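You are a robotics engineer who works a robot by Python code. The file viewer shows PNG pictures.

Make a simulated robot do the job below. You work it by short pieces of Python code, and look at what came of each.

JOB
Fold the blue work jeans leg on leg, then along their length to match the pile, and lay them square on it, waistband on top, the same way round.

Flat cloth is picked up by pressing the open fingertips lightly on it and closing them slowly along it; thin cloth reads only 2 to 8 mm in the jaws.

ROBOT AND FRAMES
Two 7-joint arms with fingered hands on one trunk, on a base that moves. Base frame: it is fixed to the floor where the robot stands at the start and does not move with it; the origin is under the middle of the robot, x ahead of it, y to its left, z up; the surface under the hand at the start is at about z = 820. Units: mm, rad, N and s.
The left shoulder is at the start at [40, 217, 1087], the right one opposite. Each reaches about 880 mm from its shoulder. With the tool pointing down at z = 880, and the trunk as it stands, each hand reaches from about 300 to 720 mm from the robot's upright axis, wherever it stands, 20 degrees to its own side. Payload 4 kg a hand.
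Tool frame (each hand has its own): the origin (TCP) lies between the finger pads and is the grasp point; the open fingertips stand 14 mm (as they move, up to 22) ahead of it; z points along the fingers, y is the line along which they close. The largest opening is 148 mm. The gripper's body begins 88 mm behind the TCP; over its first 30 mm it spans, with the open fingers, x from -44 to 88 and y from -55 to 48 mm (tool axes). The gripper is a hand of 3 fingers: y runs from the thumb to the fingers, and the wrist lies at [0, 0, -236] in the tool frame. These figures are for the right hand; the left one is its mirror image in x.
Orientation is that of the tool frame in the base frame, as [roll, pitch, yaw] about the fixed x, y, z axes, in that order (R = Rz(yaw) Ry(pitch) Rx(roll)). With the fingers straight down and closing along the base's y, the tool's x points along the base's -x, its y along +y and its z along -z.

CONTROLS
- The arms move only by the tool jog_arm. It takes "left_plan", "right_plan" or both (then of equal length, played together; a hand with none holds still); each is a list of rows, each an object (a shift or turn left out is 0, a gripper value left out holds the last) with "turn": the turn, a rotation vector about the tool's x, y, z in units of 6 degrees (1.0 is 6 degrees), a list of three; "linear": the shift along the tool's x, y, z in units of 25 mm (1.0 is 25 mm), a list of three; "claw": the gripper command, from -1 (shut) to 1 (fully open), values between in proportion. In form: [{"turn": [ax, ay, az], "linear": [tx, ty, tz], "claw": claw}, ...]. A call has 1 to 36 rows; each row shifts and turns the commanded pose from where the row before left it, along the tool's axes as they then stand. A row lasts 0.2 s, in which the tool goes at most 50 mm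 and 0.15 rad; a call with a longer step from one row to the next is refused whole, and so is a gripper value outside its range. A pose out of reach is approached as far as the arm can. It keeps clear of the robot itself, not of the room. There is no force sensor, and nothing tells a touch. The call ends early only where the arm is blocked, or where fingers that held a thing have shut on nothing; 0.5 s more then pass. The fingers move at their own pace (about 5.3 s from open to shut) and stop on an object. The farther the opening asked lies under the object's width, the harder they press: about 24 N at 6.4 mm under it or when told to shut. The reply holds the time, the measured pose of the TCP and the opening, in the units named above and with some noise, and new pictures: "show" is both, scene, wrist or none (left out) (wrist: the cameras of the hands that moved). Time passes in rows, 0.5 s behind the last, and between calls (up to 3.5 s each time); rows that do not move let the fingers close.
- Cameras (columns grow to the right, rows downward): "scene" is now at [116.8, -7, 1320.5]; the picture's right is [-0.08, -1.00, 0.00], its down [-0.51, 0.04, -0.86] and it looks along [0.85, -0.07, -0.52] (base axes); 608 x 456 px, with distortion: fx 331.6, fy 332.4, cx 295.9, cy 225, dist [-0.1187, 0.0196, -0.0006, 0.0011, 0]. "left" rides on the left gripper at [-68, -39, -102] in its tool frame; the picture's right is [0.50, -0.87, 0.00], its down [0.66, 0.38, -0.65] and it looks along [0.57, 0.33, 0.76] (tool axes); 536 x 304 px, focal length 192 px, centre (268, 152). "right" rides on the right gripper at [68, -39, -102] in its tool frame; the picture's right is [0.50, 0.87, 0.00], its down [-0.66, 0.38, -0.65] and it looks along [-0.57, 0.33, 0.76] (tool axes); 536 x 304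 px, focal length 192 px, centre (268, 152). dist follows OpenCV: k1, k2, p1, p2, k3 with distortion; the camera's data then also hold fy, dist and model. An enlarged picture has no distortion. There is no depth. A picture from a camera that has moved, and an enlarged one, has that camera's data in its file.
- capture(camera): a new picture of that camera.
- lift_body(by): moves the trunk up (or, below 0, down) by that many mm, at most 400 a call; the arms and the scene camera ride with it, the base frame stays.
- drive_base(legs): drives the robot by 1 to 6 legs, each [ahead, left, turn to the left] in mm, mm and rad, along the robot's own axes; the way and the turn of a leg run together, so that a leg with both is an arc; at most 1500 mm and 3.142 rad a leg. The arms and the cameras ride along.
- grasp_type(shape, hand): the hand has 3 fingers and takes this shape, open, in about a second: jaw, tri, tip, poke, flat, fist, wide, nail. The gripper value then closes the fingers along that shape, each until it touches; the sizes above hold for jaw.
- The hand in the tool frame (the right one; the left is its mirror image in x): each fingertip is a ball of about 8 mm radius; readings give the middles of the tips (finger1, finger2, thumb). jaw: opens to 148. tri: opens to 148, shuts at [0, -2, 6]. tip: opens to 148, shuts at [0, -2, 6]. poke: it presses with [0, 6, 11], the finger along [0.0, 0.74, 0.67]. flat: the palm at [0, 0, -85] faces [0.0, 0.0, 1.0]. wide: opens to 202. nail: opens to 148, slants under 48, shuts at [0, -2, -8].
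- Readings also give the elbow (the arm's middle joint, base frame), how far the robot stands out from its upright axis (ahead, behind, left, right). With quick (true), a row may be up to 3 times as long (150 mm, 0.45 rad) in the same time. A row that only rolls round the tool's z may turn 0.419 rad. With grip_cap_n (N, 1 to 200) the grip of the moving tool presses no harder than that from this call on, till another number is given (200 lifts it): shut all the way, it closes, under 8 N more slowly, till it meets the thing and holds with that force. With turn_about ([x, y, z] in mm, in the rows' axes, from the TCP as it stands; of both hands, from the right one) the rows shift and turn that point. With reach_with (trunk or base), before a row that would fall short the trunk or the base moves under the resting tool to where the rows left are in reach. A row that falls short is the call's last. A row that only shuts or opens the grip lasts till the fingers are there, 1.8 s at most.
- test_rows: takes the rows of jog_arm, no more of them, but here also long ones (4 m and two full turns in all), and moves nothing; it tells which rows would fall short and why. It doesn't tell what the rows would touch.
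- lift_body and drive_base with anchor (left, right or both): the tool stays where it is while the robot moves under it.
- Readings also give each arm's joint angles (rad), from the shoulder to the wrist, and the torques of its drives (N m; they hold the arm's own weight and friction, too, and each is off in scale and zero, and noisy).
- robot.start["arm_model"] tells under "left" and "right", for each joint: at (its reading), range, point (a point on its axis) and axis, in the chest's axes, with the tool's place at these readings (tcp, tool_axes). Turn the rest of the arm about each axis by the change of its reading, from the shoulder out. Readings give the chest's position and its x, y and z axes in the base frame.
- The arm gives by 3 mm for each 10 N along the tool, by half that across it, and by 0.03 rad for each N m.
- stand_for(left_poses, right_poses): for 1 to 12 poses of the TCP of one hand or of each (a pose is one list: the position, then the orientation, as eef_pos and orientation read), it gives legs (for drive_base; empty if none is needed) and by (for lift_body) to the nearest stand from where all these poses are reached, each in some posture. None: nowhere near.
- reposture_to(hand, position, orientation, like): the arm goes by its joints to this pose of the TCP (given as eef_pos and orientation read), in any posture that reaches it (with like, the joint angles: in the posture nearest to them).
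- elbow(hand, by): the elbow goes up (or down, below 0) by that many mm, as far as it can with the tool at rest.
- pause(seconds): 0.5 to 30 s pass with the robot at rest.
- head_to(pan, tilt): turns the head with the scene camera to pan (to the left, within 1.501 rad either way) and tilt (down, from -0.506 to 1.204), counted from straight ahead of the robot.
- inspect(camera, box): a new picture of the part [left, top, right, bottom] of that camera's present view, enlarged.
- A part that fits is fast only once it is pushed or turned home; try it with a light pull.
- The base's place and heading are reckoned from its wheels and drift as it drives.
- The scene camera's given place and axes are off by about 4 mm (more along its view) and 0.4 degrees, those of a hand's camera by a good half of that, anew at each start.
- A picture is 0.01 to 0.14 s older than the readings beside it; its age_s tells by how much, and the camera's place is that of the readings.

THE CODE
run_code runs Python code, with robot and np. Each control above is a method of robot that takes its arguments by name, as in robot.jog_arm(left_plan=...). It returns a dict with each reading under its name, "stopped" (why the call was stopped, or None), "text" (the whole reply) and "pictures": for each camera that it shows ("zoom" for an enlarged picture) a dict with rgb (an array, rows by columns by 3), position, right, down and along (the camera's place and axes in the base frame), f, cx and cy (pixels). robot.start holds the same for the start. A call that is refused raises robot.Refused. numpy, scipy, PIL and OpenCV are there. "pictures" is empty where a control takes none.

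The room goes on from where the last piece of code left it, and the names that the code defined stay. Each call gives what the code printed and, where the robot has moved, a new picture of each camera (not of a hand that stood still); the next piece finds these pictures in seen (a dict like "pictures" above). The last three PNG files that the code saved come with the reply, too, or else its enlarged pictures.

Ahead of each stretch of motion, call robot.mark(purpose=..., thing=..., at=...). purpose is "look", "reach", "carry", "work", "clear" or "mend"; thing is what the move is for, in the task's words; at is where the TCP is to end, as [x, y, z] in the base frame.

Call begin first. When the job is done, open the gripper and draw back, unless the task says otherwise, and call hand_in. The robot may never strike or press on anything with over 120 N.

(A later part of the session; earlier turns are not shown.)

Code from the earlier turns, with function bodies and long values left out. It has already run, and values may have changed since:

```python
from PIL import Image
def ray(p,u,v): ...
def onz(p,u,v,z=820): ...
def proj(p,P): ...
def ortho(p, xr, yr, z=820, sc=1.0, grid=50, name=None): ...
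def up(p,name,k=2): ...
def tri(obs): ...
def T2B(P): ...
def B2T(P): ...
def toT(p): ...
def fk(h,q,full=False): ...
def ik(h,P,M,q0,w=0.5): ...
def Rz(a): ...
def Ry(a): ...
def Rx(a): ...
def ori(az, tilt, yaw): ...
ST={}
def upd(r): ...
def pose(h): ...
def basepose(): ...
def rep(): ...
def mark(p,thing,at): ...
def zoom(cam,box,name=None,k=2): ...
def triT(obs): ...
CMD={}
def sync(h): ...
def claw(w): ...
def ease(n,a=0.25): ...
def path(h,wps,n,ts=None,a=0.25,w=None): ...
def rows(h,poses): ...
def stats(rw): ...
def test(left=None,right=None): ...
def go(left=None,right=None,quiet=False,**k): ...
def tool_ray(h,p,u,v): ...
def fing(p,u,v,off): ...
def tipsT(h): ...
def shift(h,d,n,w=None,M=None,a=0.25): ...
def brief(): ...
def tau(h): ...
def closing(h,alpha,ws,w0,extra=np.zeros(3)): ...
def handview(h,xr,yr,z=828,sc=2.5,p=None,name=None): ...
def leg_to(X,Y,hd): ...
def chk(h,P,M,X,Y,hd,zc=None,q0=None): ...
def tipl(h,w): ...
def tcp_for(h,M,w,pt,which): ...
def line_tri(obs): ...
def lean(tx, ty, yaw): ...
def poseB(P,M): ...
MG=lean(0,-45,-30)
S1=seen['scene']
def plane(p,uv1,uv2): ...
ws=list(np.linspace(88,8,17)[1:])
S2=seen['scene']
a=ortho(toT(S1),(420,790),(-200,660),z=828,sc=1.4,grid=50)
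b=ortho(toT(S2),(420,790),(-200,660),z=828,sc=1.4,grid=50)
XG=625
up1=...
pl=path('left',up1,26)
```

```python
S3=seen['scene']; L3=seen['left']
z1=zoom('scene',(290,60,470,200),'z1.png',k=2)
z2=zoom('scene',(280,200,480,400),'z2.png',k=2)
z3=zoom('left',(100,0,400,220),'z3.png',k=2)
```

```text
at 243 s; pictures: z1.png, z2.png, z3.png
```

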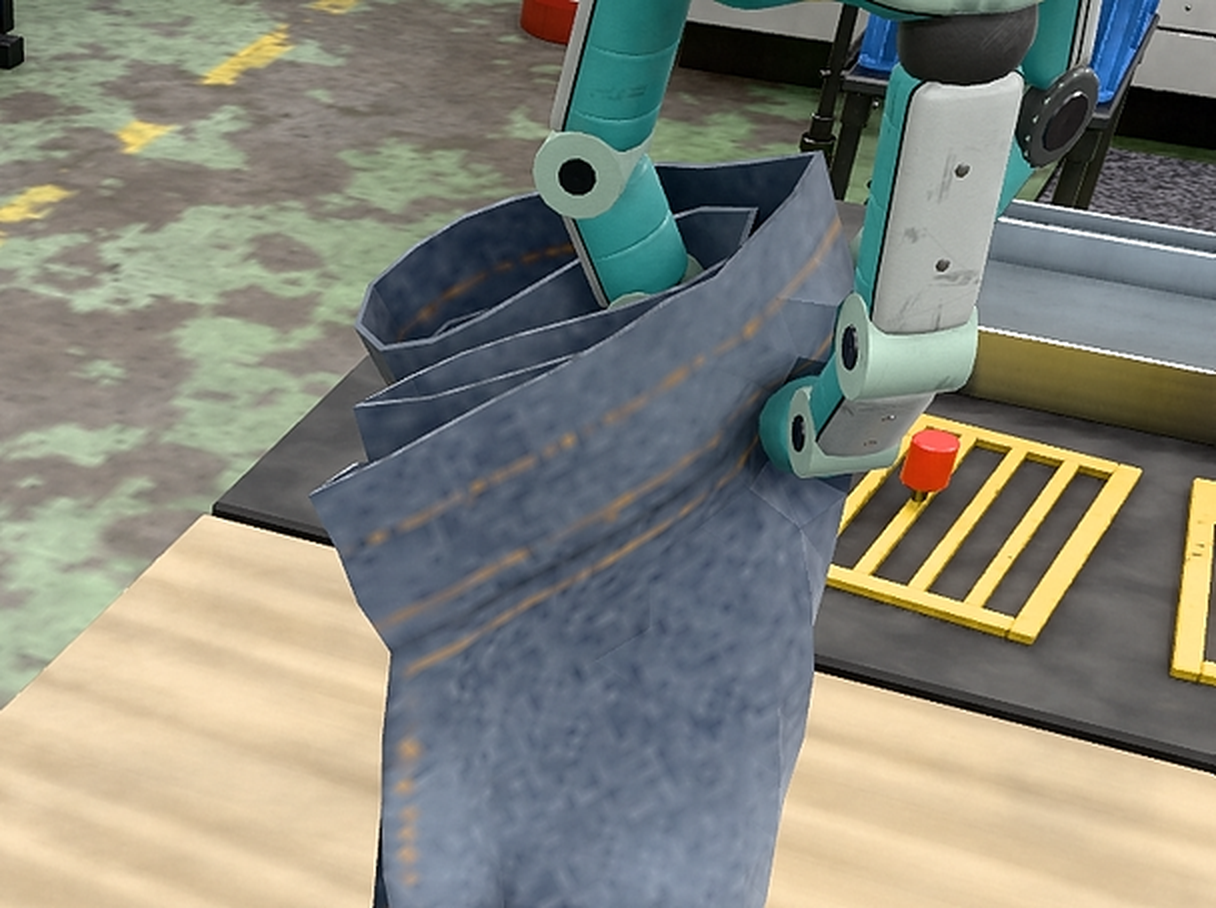

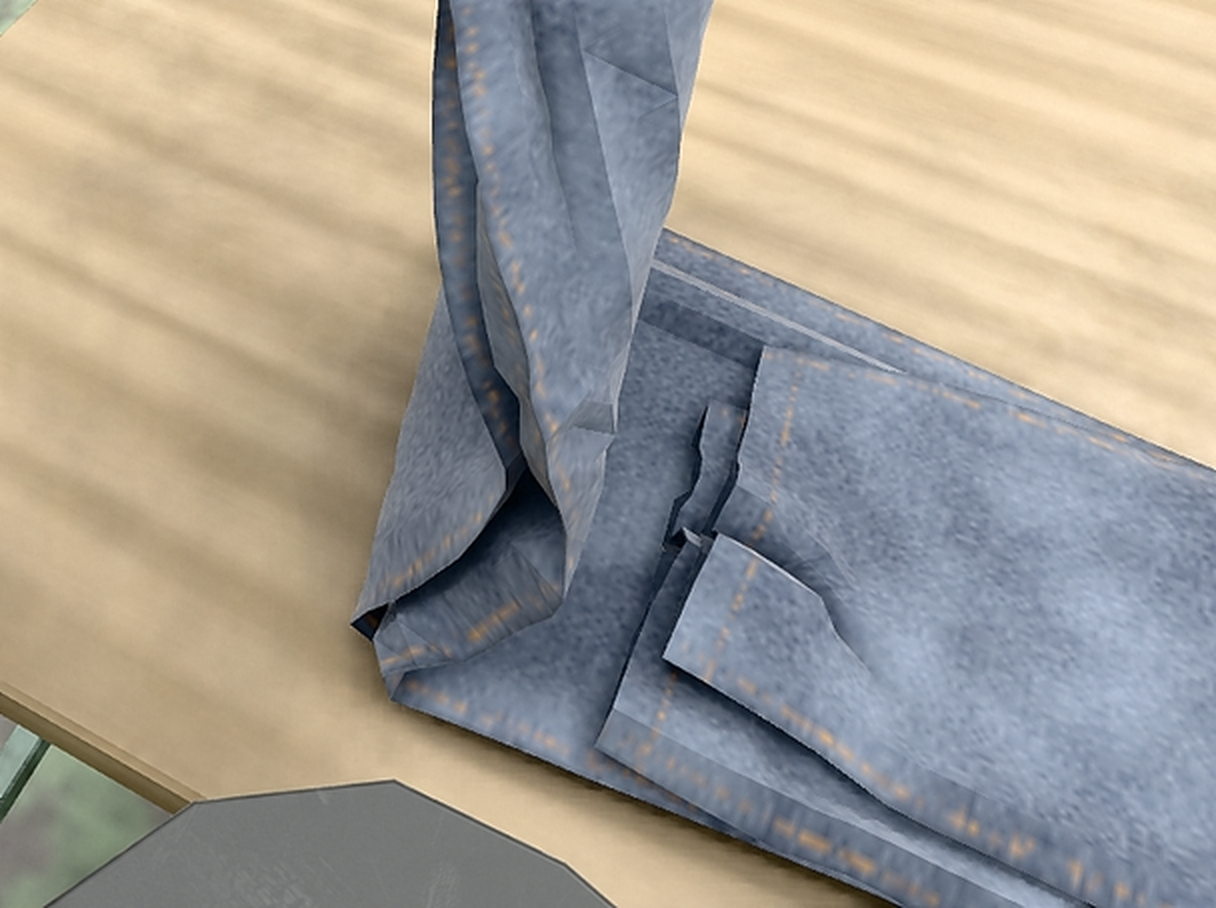

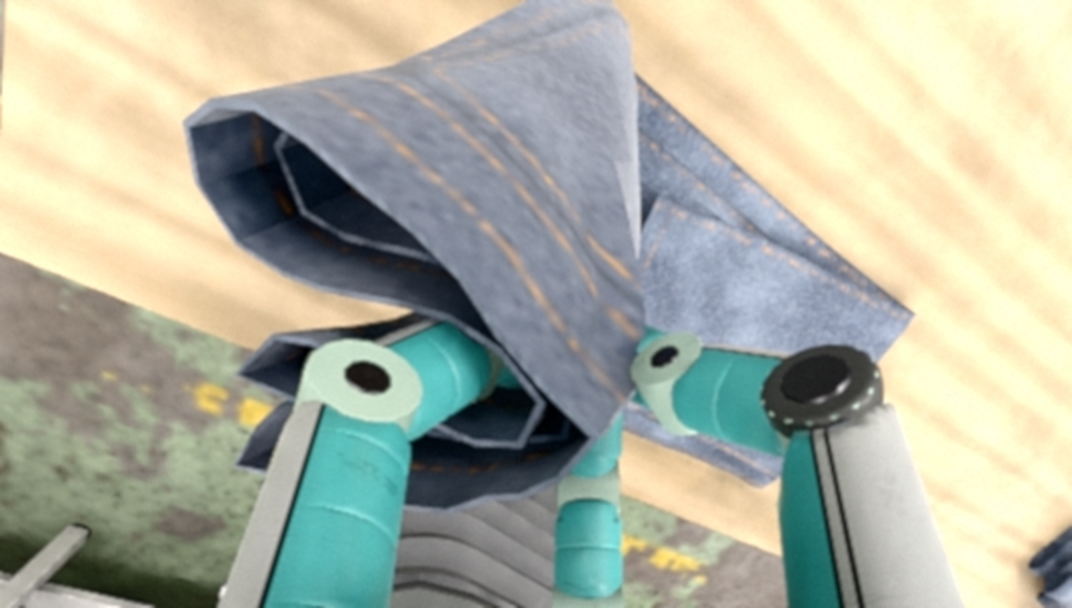

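```python
dn=[((XG,90,1078),lean(14,14,-30)),((XG,-30,972),lean(14,27,-30)),((XG,-105,900),lean(12,34,-30)),((XG,-135,870),lean(12,37,-30)),((XG,-190,875),lean(12,37,-30)),((XG,-205,930),lean(12,25,-30))]
print(ST['left_joint angles'])
for (X,Y,hd) in [(55,-130,0),(60,-150,0),(60,-120,-8)]:
    q=np.array(ST['left_joint angles'])
    for P,M in [up1[-1]]+dn:
        q,e,er,el=chk('left',P,M,X,Y,hd,q0=q); 
        sh=np.array([X,Y,1119])+Rz(hd)@[42,217,0]
        print((X,Y,hd),P,np.round(q,2),e,er,np.round(el),round(np.linalg.norm(np.array(P)-236*M[:,2]-sh)))
```

```text
[2.107, 0.695, -1.419, 1.768, -2.217, 2.461, -0.101]
(55, -130, 0) (625, 212, 1160) [ 2.12  0.74 -1.64  1.2  -2.23  2.29 -0.88] 0.0 0.0 [ 345.  309. 1267.] 565
(55, -130, 0) (625, 90, 1078) [ 1.96  0.54 -1.61  1.52 -2.41  2.28 -0.42] 0.0 0.0 [ 400.  249. 1241.] 509
(55, -130, 0) (625, -30, 972) [ 1.8   0.16 -1.74  1.42 -2.56  2.33 -0.19] 0.0 0.0 [ 453.  117. 1195.] 529
(55, -130, 0) (625, -105, 900) [ 1.67 -0.14 -1.85  1.08 -2.59  2.33 -0.21] 0.0 0.0 [ 453.    7. 1143.] 584
(55, -130, 0) (625, -135, 870) [ 1.59 -0.29 -1.91  0.86 -2.61  2.31 -0.26] 0.0 0.0 [ 439.  -44. 1115.] 611
(55, -130, 0) (625, -190, 875) [ 1.53 -0.4  -1.75  0.69 -2.86  2.42 -0.41] 12.2 0.031 [ 421.  -83. 1097.] 645
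(55, -130, 0) (625, -205, 930) [ 1.62 -0.35 -1.58  0.75 -2.81  2.4  -0.39] 0.0 0.0 [ 428.  -68. 1133.] 621
(60, -150, 0) (625, 212, 1160) [ 2.13  0.77 -1.65  1.2  -2.23  2.3  -0.92] 0.0 0.0 [ 342.  299. 1265.] 565
(60, -150, 0) (625, 90, 1078) [ 1.97  0.59 -1.61  1.56 -2.41  2.29 -0.44] 0.0 0.0 [ 397.  245. 1239.] 503
(60, -150, 0) (625, -30, 972) [ 1.8   0.22 -1.74  1.49 -2.57  2.33 -0.18] 0.0 0.0 [ 456.  118. 1195.] 516
(60, -150, 0) (625, -105, 900) [ 1.67 -0.07 -1.84  1.18 -2.61  2.34 -0.18] 0.0 0.0 [ 463.   11. 1146.] 569
(60, -150, 0) (625, -135, 870) [ 1.61 -0.21 -1.9   1.   -2.62  2.33 -0.22] 0.0 0.0 [ 453.  -37. 1120.] 596
(60, -150, 0) (625, -190, 875) [ 1.53 -0.4  -1.78  0.67 -2.85  2.43 -0.44] 0.1 0.0 [ 426. -103. 1097.] 628
(60, -150, 0) (625, -205, 930) [ 1.62 -0.26 -1.58  0.91 -2.81  2.44 -0.35] 0.0 0.0 [ 446.  -58. 1134.] 605
(60, -120, -8) (625, 212, 1160) [ 2.21  0.93 -1.69  1.38 -2.27  2.37 -0.82] 0.0 0.0 [ 363.  335. 1258.] 535
(60, -120, -8) (625, 90, 1078) [ 2.01  0.72 -1.64  1.68 -2.43  2.36 -0.36] 0.0 0.0 [ 427.  267. 1239.] 477
(60, -120, -8) (625, -30, 972) [ 1.81  0.33 -1.75  1.58 -2.57  2.4  -0.11] 0.0 0.0 [ 486.  130. 1197.] 499
(60, -120, -8) (625, -105, 900) [ 1.68  0.04 -1.85  1.26 -2.61  2.4  -0.12] 0.0 0.0 [ 490.   23. 1148.] 557
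(60, -120, -8) (625, -135, 870) [ 1.61 -0.1  -1.9   1.08 -2.62  2.38 -0.15] 0.0 0.0 [ 480.  -25. 1123.] 585
(60, -120, -8) (625, -190, 875) [ 1.59 -0.3  -1.92  0.76 -2.6   2.38 -0.27] 0.0 0.0 [ 451.  -91. 1114.] 620
(60, -120, -8) (625, -205, 930) [ 1.69 -0.16 -1.72  0.99 -2.58  2.35 -0.16] 0.0 0.0 [ 470.  -47. 1154.] 596
at 243 s; pictures: none, as the robot has not moved
```

```python
r=upd(robot.drive_base(legs=[leg_to(62,-160,0)],anchor="left")); print(r['stopped'])
r=upd(robot.head_to(pan=0.32,tilt=0.72))
sync('left'); sync('right'); rep()
pl=path('left',dn[:3],22)
test(left=pl)
```

```text
None
t 250.9 stopped None base (array([  62.43, -154.67]), np.float64(-0.23932437666432585)) chest z 1118.8
left [ 627.37  213.42 1158.9 ] z [ 0.21  0.   -0.98] y [-0.85  0.5  -0.18] w 17.3 
   q [ 2.16  0.8  -1.69  1.23 -2.2   2.26 -0.9 ] tau [17.55 -4.13  6.96 -1.02 -0.07 -0.31 -0.37] elb [ 336.66  301.61 1270.  ] 
   tips [-11.    4.5   3.7   8.2   3.8   2.2   0.  -12.    3.1]
right [ 679.82 -605.18 1058.9 ] z [ 0.74  0.06 -0.67] y [-0.17 -0.95 -0.27] w 117.7 
   q [ 1.3   1.17 -0.86  1.68 -2.35  1.47 -1.27] tau [12.17  3.58  6.53  1.43 -0.32 -0.48 -0.05] elb [ 262.27 -700.3  1095.  ] 
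   tips [ 58.8  33.9   6.  -59.   33.8   5.8  -0.4 -67.2   6.2]
{'left_plan': (np.float64(25.0), np.float64(0.04))}
every row is in reach
left fingertips at the last pose, as now bent (base frame): [[617.0, -148.0, 904.0], [607.0, -161.0, 894.0], [624.0, -163.0, 896.0]]
at 251 s; pictures: scene, right, left
```

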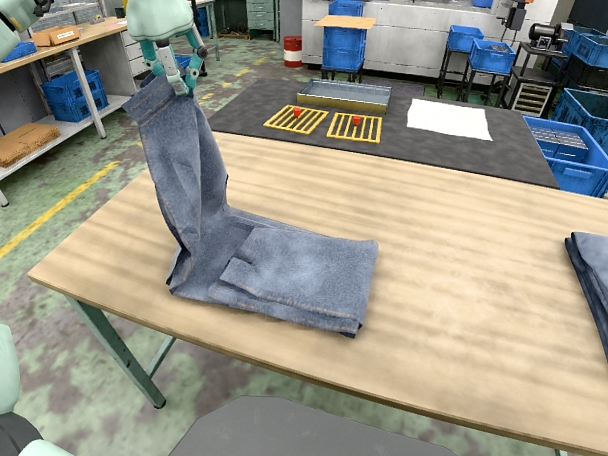

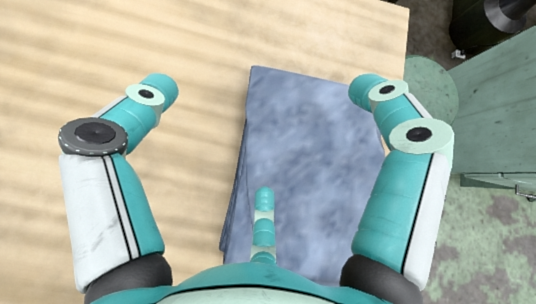

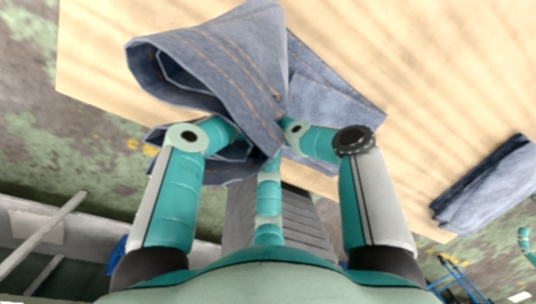

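```python
S4=seen['scene']
print(CMD['left'][2])
go(left=pl,quiet=True); brief()
S5=robot.capture(camera='scene')['pictures']['scene']
a=ortho(toT(S4),(380,800),(-260,340),z=835,sc=1.5,grid=50)
b=ortho(toT(S5),(380,800),(-260,340),z=835,sc=1.5,grid=50)
Image.fromarray(np.vstack([a,b])).save('cmp.png')
z1=zoom('scene',(140,140,420,350),'z1.png',k=2)
```

```text
0
left err [-0.01 -0.53 -0.9 ] rot [-0.08 -0.25 -0.1 ] w 17.0
["left joints allow a turn about the tool's z of: [3.142, -3.316]"]
   left tips z [903.09 893.69 895.12] tau [20.9   1.29  5.89 -1.6  -0.12  0.06 -0.33] tips [-11.8   3.6   3.8   7.2   2.4   2.    0.  -12.    3.1] chest 1118.1
   right tips z [1086.58 1004.66 1072.34] tau [12.    3.24  6.54  1.36 -0.29 -0.5  -0.05] tips [ 58.8  33.9   6.  -59.   33.8   5.8  -0.4 -67.2   6.2] chest 1118.1
at 257 s; pictures: scene, left, cmp.png, z1.png
```

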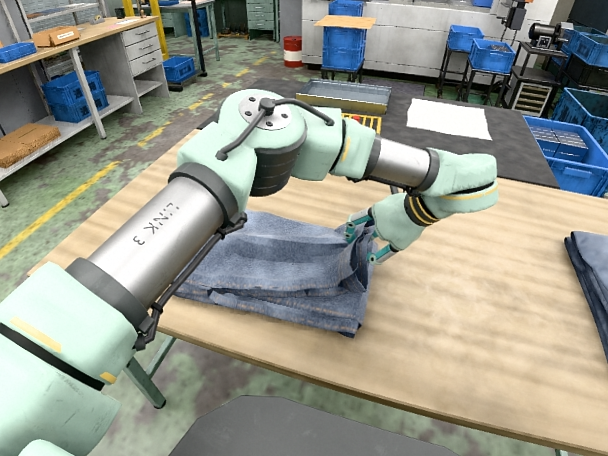

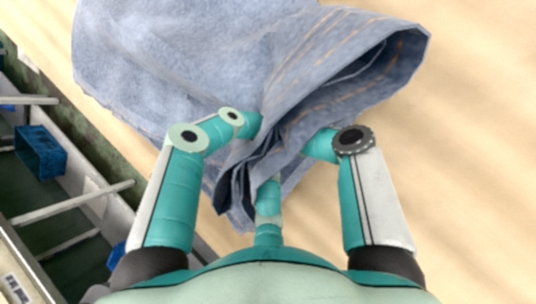

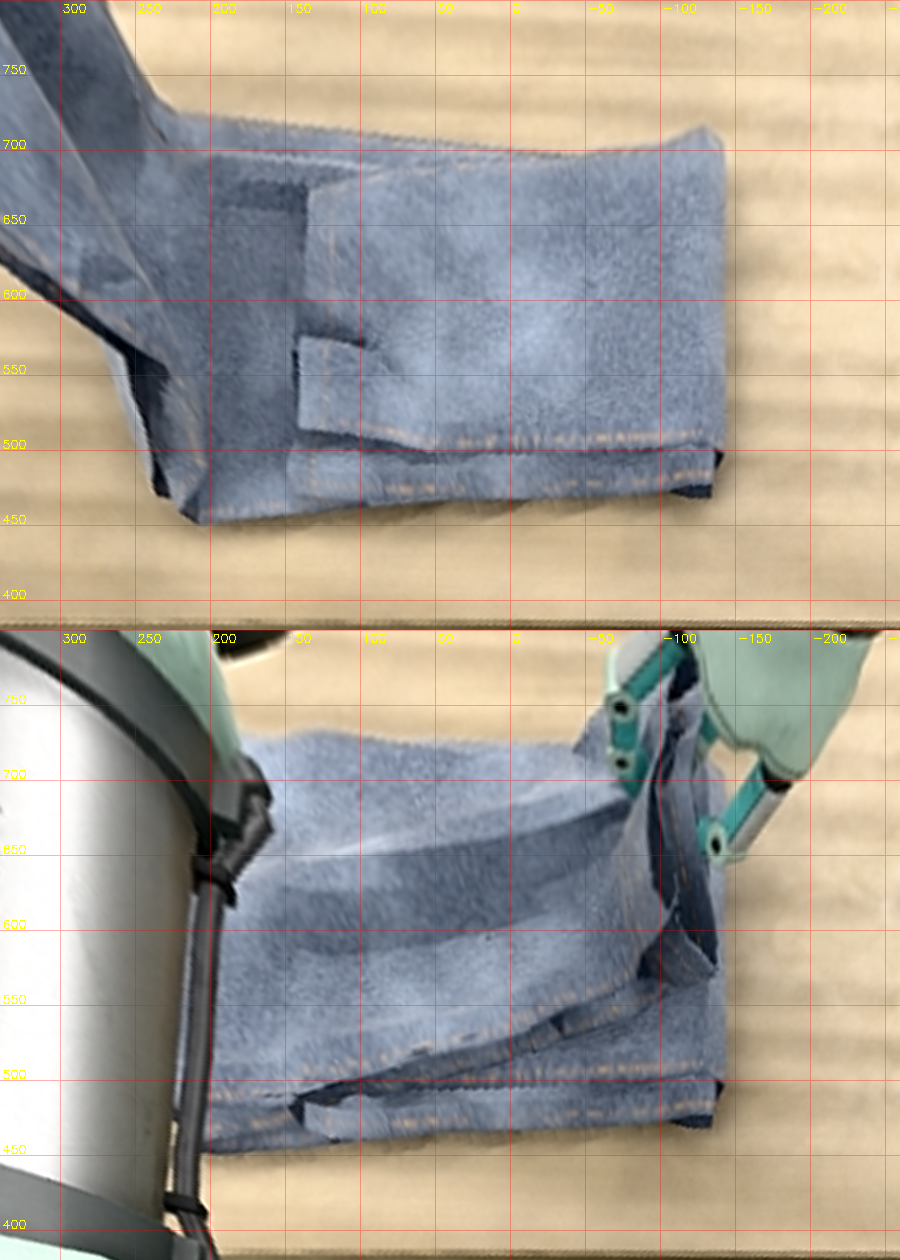

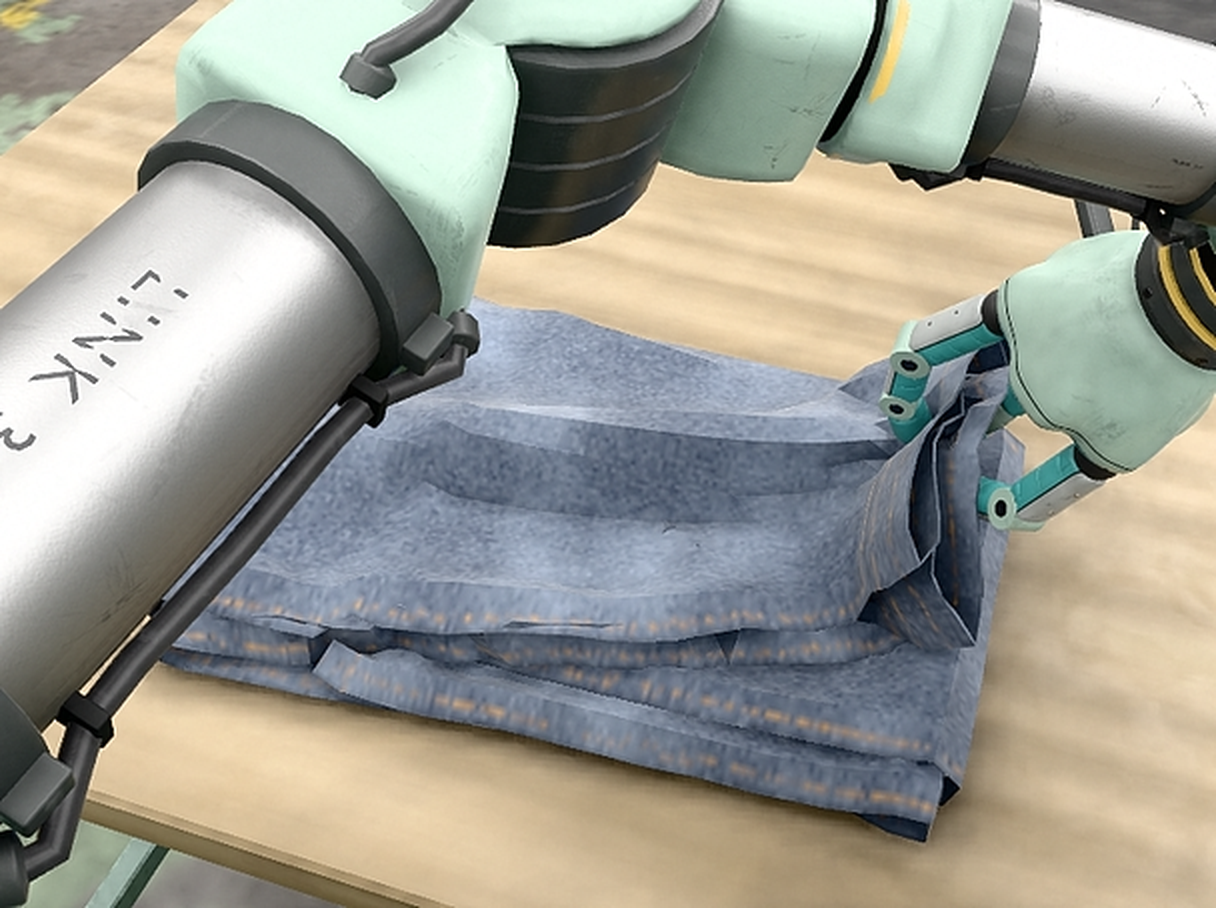

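```python
L5=seen['left']
a=ortho(toT(L5),(380,800),(-260,340),z=840,sc=1.5,grid=50)
R5=robot.capture(camera='right')['pictures']['right']
Image.fromarray(a).save('cmp.png')
z3=zoom('left',(40,0,330,200),'z3.png',k=2)
print(toT(L5)['position'])
```

```text
[ 672.57 -132.8  1015.6 ]
at 257 s; pictures: cmp.png, z3.png
```

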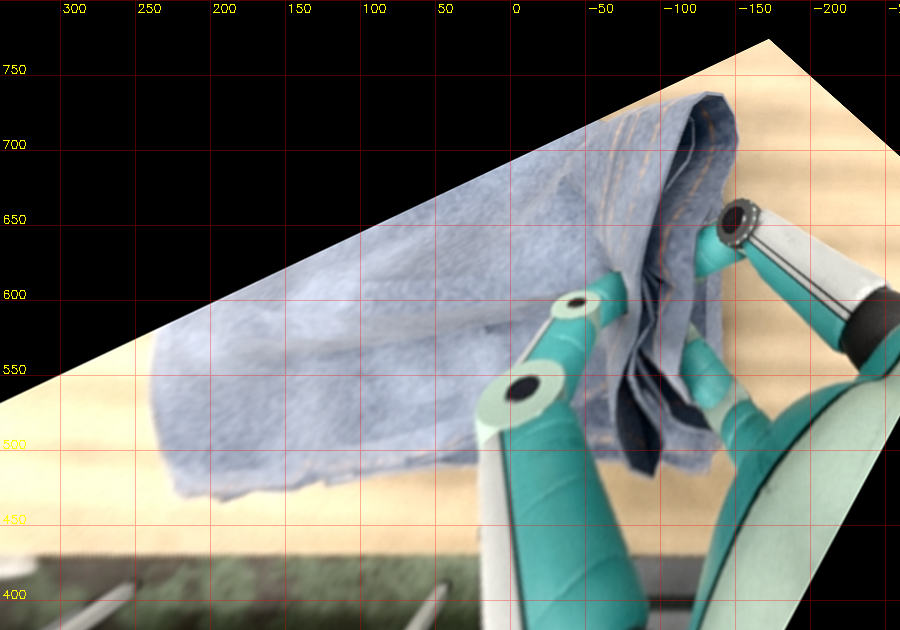

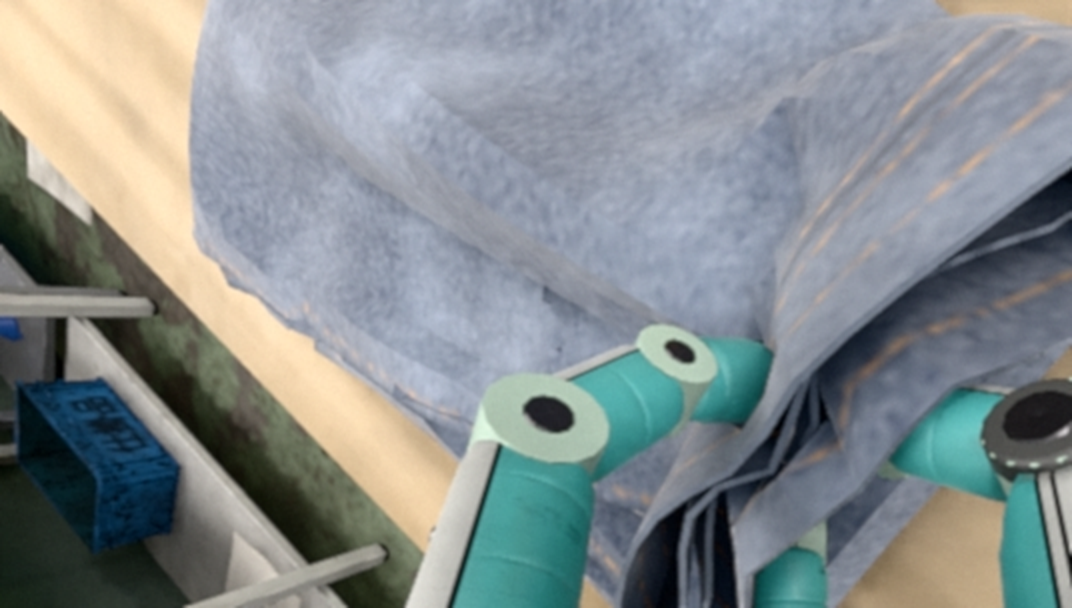

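```python
ME=lean(13,43,-30)
p1=path('left',[((614,-122,872),ME)],6)
P=p1[-1][0]
p2=[(P,ME,35),(P,ME,70)]
save=CMD['left']; CMD['left']=[P,ME,70]
p3=path('left',[((612,-158,875),ME),((606,-182,895),lean(13,36,-30)),((600,-180,960),lean(13,20,-30))],14,w=70)
CMD['left']=save
test(left=p1+p2+p3)
for P_,M_,w_ in (p2[-1:]+p3): print(np.round(P_), np.round((P_+(M_@tipl('left',w_).T).T)[:,1:]).ravel())
```

```text
{'left_plan': (np.float64(14.7), np.float64(0.054))}
every row is in reach
left fingertips at the last pose, as now bent (base frame): [[587.0, -219.0, 961.0], [577.0, -234.0, 955.0], [592.0, -237.0, 957.0]]
[ 614. -122.  872.] [ -86.  897. -131.  847. -136.  859.]
[ 614. -124.  872.] [ -88.  897. -133.  847. -138.  859.]
[ 614. -130.  872.] [ -94.  897. -139.  847. -144.  860.]
[ 614. -139.  873.] [-104.  897. -149.  848. -154.  860.]
[ 613. -151.  874.] [-116.  899. -161.  849. -166.  861.]
[ 611. -163.  876.] [-127.  900. -173.  852. -177.  864.]
[ 609. -175.  884.] [-138.  906. -186.  860. -191.  873.]
[ 606. -182.  894.] [-144.  914. -194.  870. -198.  884.]
[ 605. -182.  904.] [-143.  922. -195.  880. -199.  894.]
[ 603. -182.  915.] [-142.  931. -196.  892. -200.  907.]
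[ 602. -182.  927.] [-141.  941. -196.  905. -200.  920.]
[ 601. -181.  941.] [-139.  953. -197.  919. -200.  935.]
[ 600. -181.  951.] [-138.  961. -197.  930. -200.  946.]
[ 600. -180.  958.] [-138.  967. -197.  937. -200.  953.]
[ 600. -180.  960.] [-137.  969. -197.  939. -200.  955.]
at 257 s; pictures: scene
```

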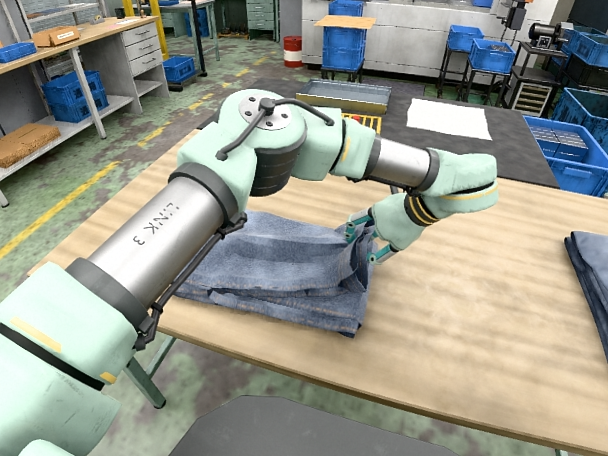

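```python
p1=path('left',[((614,-123,875),ME)],6)
P=p1[-1][0]
go(left=p1,quiet=True)
mark("clear","jeans waistband",(600,-182,960))
go(left=[(P,ME,35),(P,ME,70)],quiet=True); brief()
z1=zoom('scene',(240,160,460,350),'z1.png',k=2)
```

```text
left err [ 0.72  0.14 -0.4 ] rot [ 0.11 -0.01 -0.18] w 17.0
["left joints allow a turn about the tool's z of: [2.967, -3.316]"]
left err [ 0.09 -0.72 -0.5 ] rot [-0.03 -0.01 -0.26] w 69.7
["left joints allow a turn about the tool's z of: [2.967, -3.316]"]
   left tips z [899.14 849.7  861.67] tau [19.56  2.36  4.9  -1.58 -0.11  0.2  -0.28] tips [-36.6  22.6   5.6  36.9  21.7   6.1   0.5 -43.    5.9] chest 1118.1
   right tips z [1086.48 1004.56 1072.24] tau [12.14  3.36  6.55  1.51 -0.3  -0.49 -0.04] tips [ 58.8  33.9   6.  -59.   33.8   5.8  -0.4 -67.2   6.2] chest 1118.1
at 261 s; pictures: scene, left, z1.png
```

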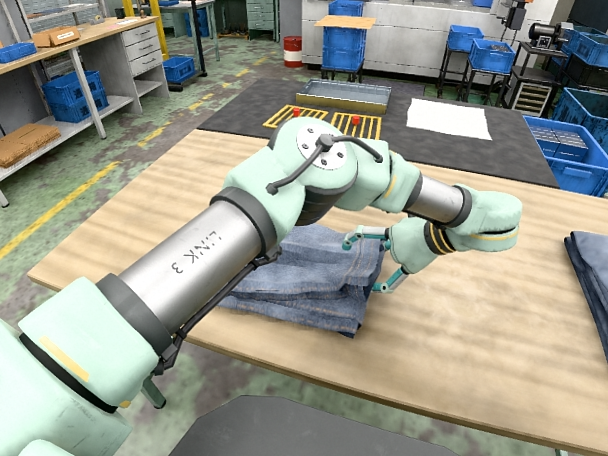

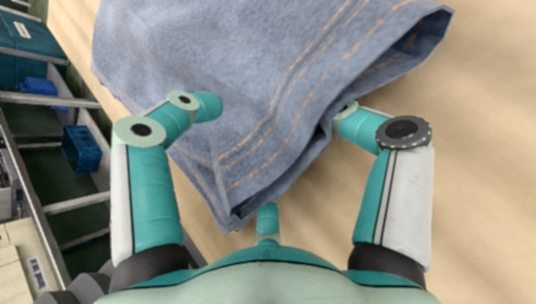

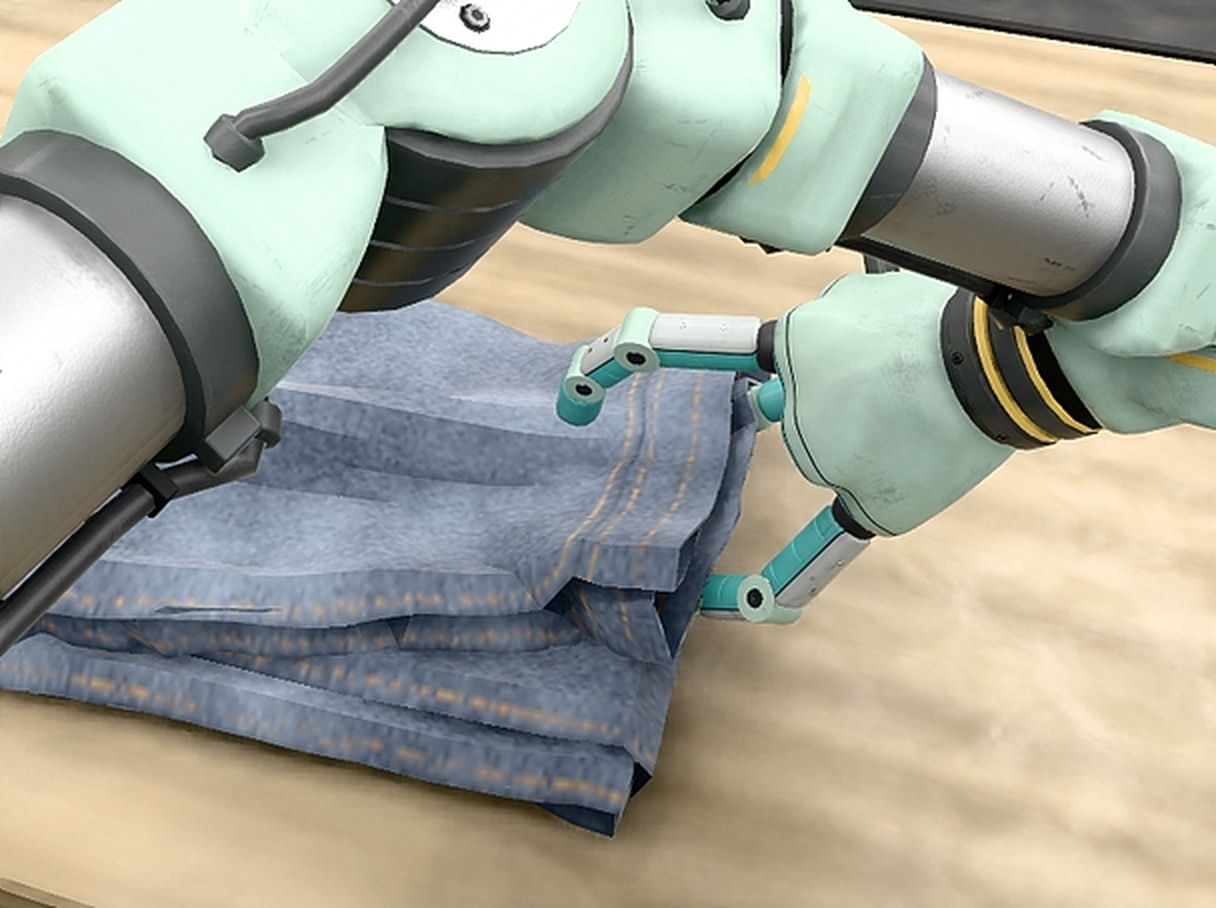

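```python
ML0=lean(0,-10,30); MR0=lean(0,10,90)
pl=path('left',[((612,-160,877),ME),((606,-180,897),lean(13,36,-30)),((600,-150,960),lean(10,20,-20)),((595,0,985),lean(4,3,8)),((592,160,930),ML0)],36,ts=[0,0.17,0.29,0.45,0.72,1],a=0.12,w=list(np.r_[[70]*12,np.linspace(70,108,24)]))
hold=[(CMD['right'][0],CMD['right'][1],CMD['right'][2])]*12
pr=hold+path('right',[((630,-420,1020),lean(25,0,72)),((597,-230,940),MR0)],24,w=108)
test(left=pl,right=pr)
for P_,M_,w_ in pl[:16]: print(np.round(P_), np.round((P_+(M_@tipl('left',w_).T).T)[:,1:]).ravel())
```

```text
{'left_plan': (np.float64(20.6), np.float64(0.068)), 'right_plan': (np.float64(22.6), np.float64(0.058))}
every row is in reach
left fingertips at the last pose, as now bent (base frame): [[568.0, 131.0, 920.0], [599.0, 65.0, 931.0], [642.0, 125.0, 920.0]]
right fingertips at the last pose, as now bent (base frame): [[632.0, -316.0, 928.0], [514.0, -306.0, 928.0], [581.0, -212.0, 946.0]]
[ 614. -124.  875.] [ -88.  900. -133.  850. -138.  862.]
[ 614. -127.  875.] [ -91.  900. -136.  850. -141.  862.]
[ 614. -131.  875.] [ -95.  900. -140.  850. -145.  862.]
[ 614. -137.  875.] [-101.  900. -146.  850. -151.  863.]
[ 613. -144.  876.] [-108.  900. -153.  851. -158.  863.]
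[ 613. -150.  876.] [-115.  901. -160.  851. -165.  863.]
[ 612. -157.  877.] [-121.  901. -166.  852. -171.  864.]
[ 612. -163.  878.] [-127.  902. -173.  853. -177.  865.]
[ 610. -170.  881.] [-133.  904. -180.  857. -185.  870.]
[ 608. -176.  887.] [-139.  909. -187.  863. -192.  876.]
[ 607. -180.  895.] [-141.  915. -191.  870. -196.  884.]
[ 605. -179.  903.] [-140.  922. -193.  879. -195.  894.]
[ 604. -176.  916.] [-135.  933. -191.  893. -191.  908.]
[ 602. -170.  932.] [-128.  946. -188.  909. -185.  925.]
[ 601. -162.  946.] [-119.  958. -183.  924. -177.  941.]
[ 600. -154.  957.] [-109.  967. -177.  936. -168.  953.]
at 261 s; pictures: scene
```

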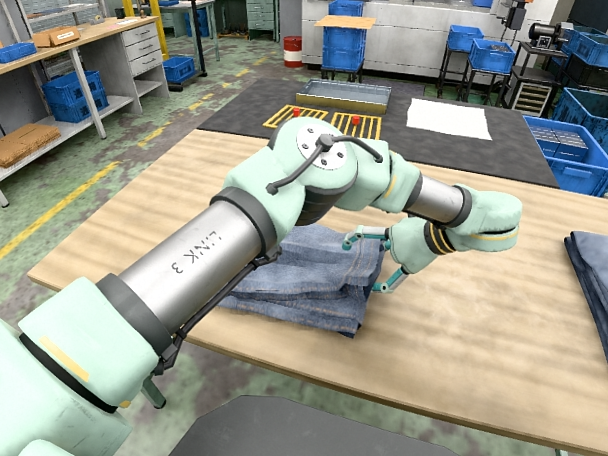

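```python
go(left=pl[:12],quiet=True)
mark("reach","folded jeans",(592,150,845))
go(left=pl[12:],right=pr[12:],quiet=True); brief()
S6=robot.capture(camera='scene')['pictures']['scene']
z1=zoom('scene',(150,170,410,350),'z1.png',k=2)
ortho(toT(z1),(400,800),(-240,300),z=840,sc=2,grid=50,name='cmp.png')
```

```text
left err [ 0.82 -0.76 -0.84] rot [ 0.01 -0.24  0.22] w 69.9
["left joints allow a turn about the tool's z of: [3.142, -3.316]"]
left err [-0.13 -1.18 -0.5 ] rot [ 0.07 -0.24 -0.06] w 106.9
right err [ 0.44  1.09 -0.1 ] rot [-0.11  0.   -0.07] w 104.5
["left joints allow a turn about the tool's z of: [3.491, -2.967]", "right joints allow a turn about the tool's z of: [4.538, -1.92]"]
   left tips z [918.72 934.92 918.71] tau [17.06  2.46  6.92  0.98  0.2   0.08 -0.33] tips [-53.1  31.3   5.4  54.7  30.9   5.5   0.2 -61.9   5.8] chest 1117.4
   right tips z [928.13 927.94 944.1 ] tau [18.04 -0.15  6.34  1.54 -0.03 -0.01 -0.05] tips [ 53.8  31.8   6.4 -52.3  31.2   6.7   0.2 -62.3   6.6] chest 1117.4
at 270 s; pictures: scene, right, left, z1.png, cmp.png
```

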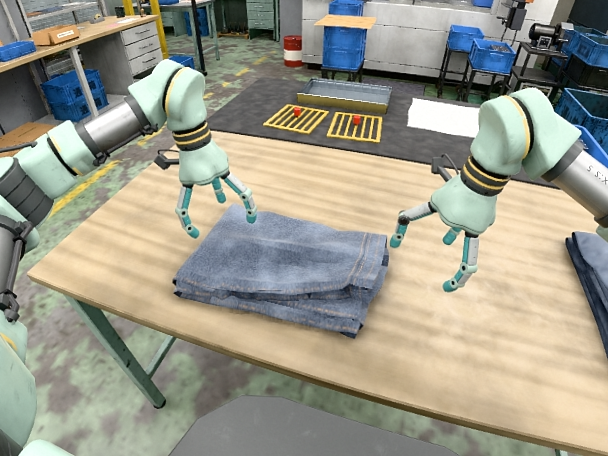

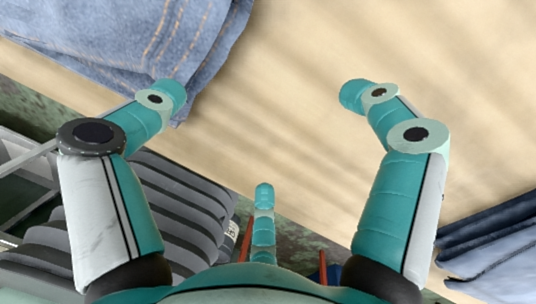

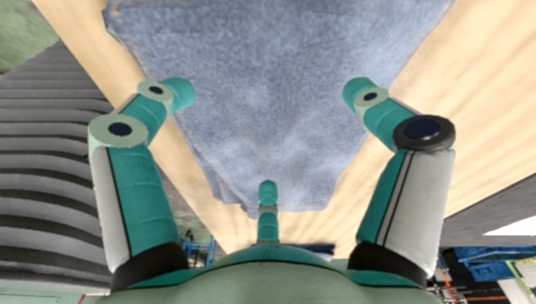

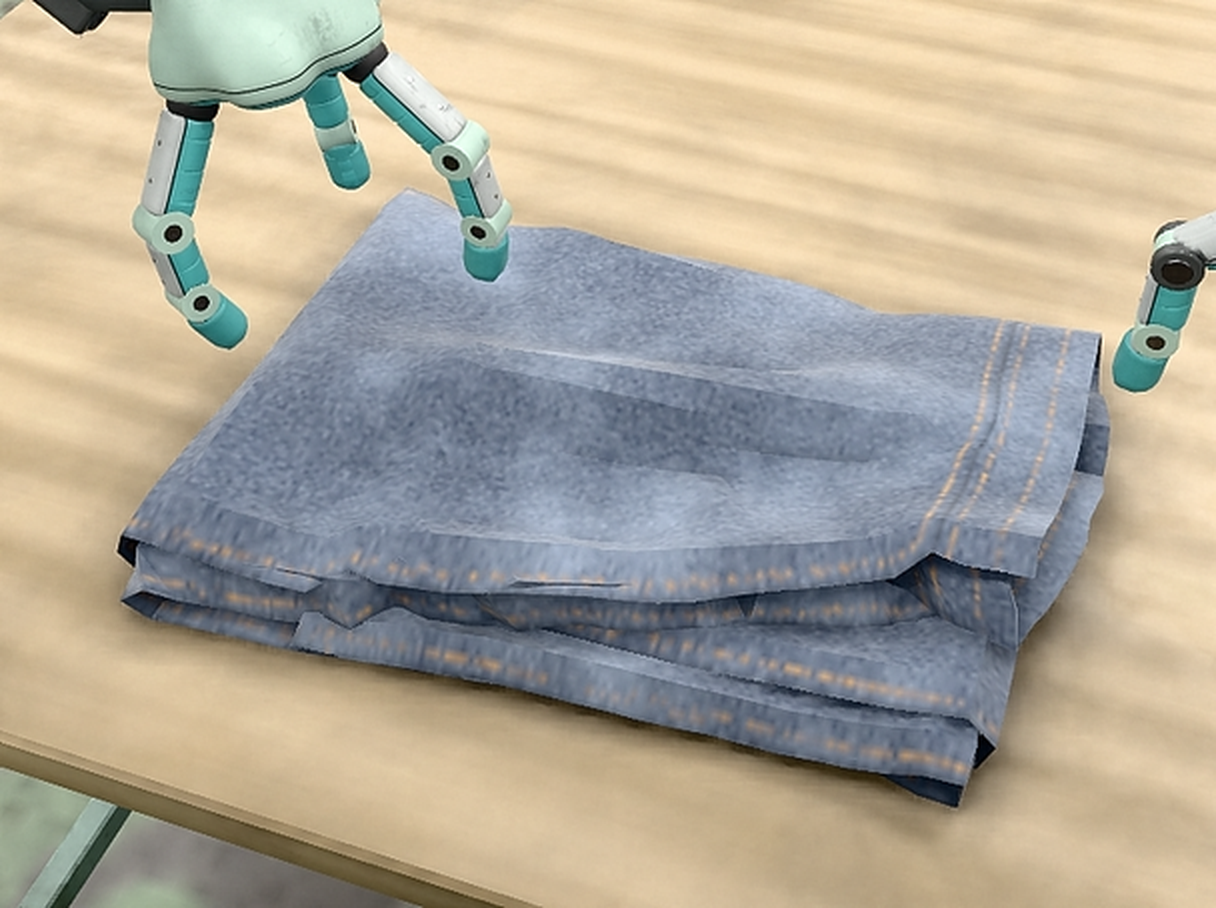

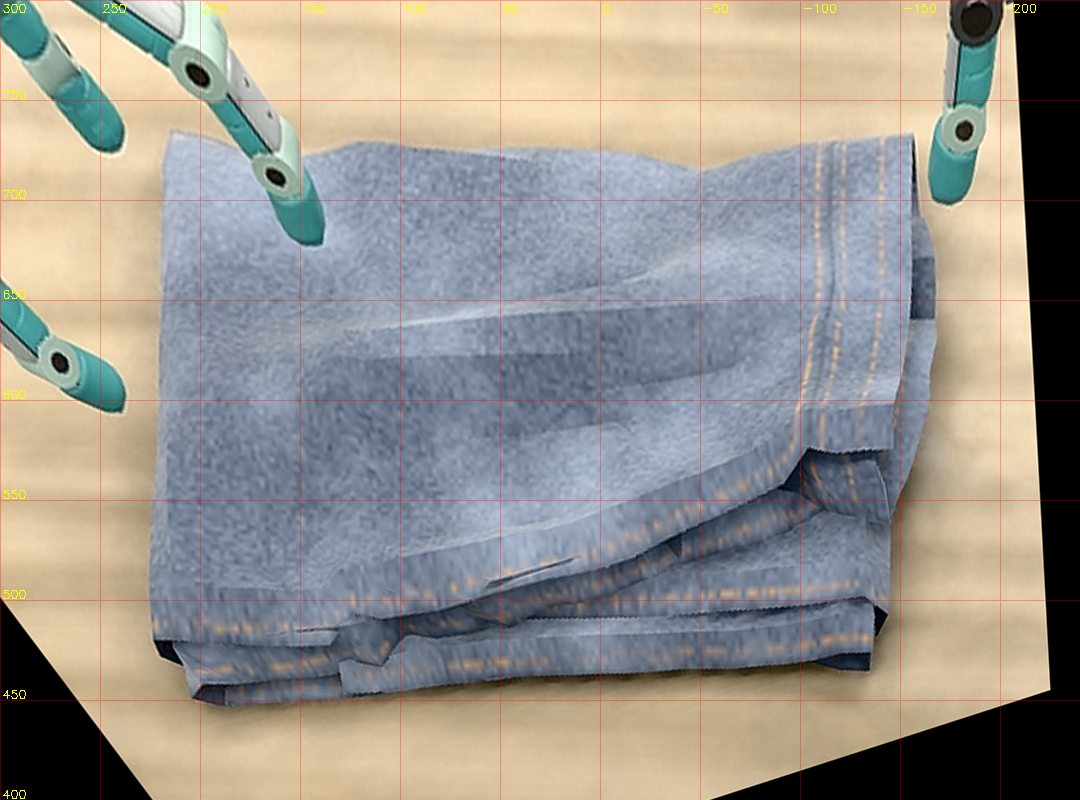

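```python
W=108
PL0=tcp_for('left',ML0,W,(592,180,835),(0,2)); PR0=tcp_for('right',MR0,W,(622,-70,841),(0,1))
print(PL0,PR0)
print((PL0+(ML0@tipl('left',W).T).T),'\n',(PR0+(MR0@tipl('right',W).T).T))
pl=path('left',[(PL0+[0,0,30],ML0),(PL0,ML0)],16,w=W)
pr=path('right',[(PR0+[-8,-50,70],MR0),(PR0+[0,0,28],MR0),(PR0,MR0)],16,w=W)
C0=np.array([592,30,0.]); C1=np.array([511,-60,0.])
def turnplan(P0,M0,n=32,ang=-90,C0=C0,C1=C1):
    out=[]
    for s in np.clip(ease(n,0.2),0,1):
        R_=Rz(ang*s); c=C0+(C1-C0)*np.array([s**1.25,s,0])
        out.append((c+R_@(P0-C0),R_@M0,W))
    return out
tl=turnplan(PL0,ML0); tr=turnplan(PR0,MR0)
test(left=pl,right=pr)
test(left=[pl[-1]]+tl,right=[pr[-1]]+tr)
print(tl[-1][0],tr[-1][0])
```

```text
[592.   150.51 846.29] [622.   -40.51 852.29]
[[538.31 180.   835.  ]
 [592.    88.41 851.15]
 [645.69 180.   835.  ]] 
 [[675.69 -70.   841.  ]
 [568.31 -70.   841.  ]
 [622.    21.59 857.15]]
{'left_plan': (np.float64(7.1), np.float64(0.0)), 'right_plan': (np.float64(23.0), np.float64(0.0))}
every row is in reach
left fingertips at the last pose, as now bent (base frame): [[552.0, 132.0, 835.0], [598.0, 37.0, 851.0], [659.0, 124.0, 835.0]]
right fingertips at the last pose, as now bent (base frame): [[668.0, -126.0, 841.0], [562.0, -117.0, 841.0], [622.0, -30.0, 857.0]]
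{'left_plan': (np.float64(84.2), np.float64(0.061)), 'right_plan': (np.float64(210.3), np.float64(0.061))}
every row is in reach
left fingertips at the last pose, as now bent (base frame): [[658.0, -63.0, 835.0], [562.0, -109.0, 851.0], [650.0, -170.0, 835.0]]
right fingertips at the last pose, as now bent (base frame): [[398.0, -177.0, 840.0], [407.0, -70.0, 840.0], [494.0, -131.0, 857.0]]
[631.51 -60.   846.29] [440.49 -90.   852.29]
at 270 s; pictures: scene
```

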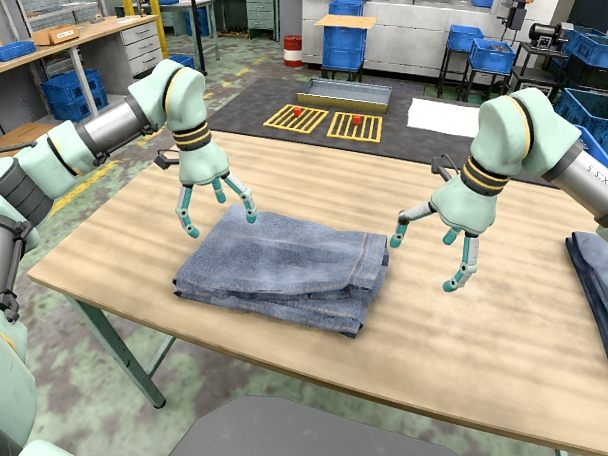

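```python
mark("reach","folded jeans",PL0)
go(left=pl,right=pr,quiet=True); brief()
z1=zoom('scene',(150,150,410,350),'z1.png',k=2)
```

```text
left err [ 0.66 -0.96  3.31] rot [ 0.26 -0.33 -0.09] w 108.0
right err [0.47 1.21 2.21] rot [-0.23  0.11 -0.07] w 104.2
["left joints allow a turn about the tool's z of: [3.665, -2.793]", "right joints allow a turn about the tool's z of: [4.363, -1.92]"]
   left tips z [838.83 854.81 838.99] tau [13.76  3.74  4.45  1.06 -0.06  0.03 -0.4 ] tips [-53.1  31.3   5.4  54.7  30.9   5.5   0.2 -61.9   5.8] chest 1119.2
   right tips z [844.29 843.56 858.57] tau [16.69 -2.64  3.66  2.19  0.07 -0.19 -0.11] tips [ 52.7  30.5   5.  -53.7  30.8   5.9   0.2 -62.3   6.6] chest 1119.2
at 273 s; pictures: scene, right, left, z1.png
```

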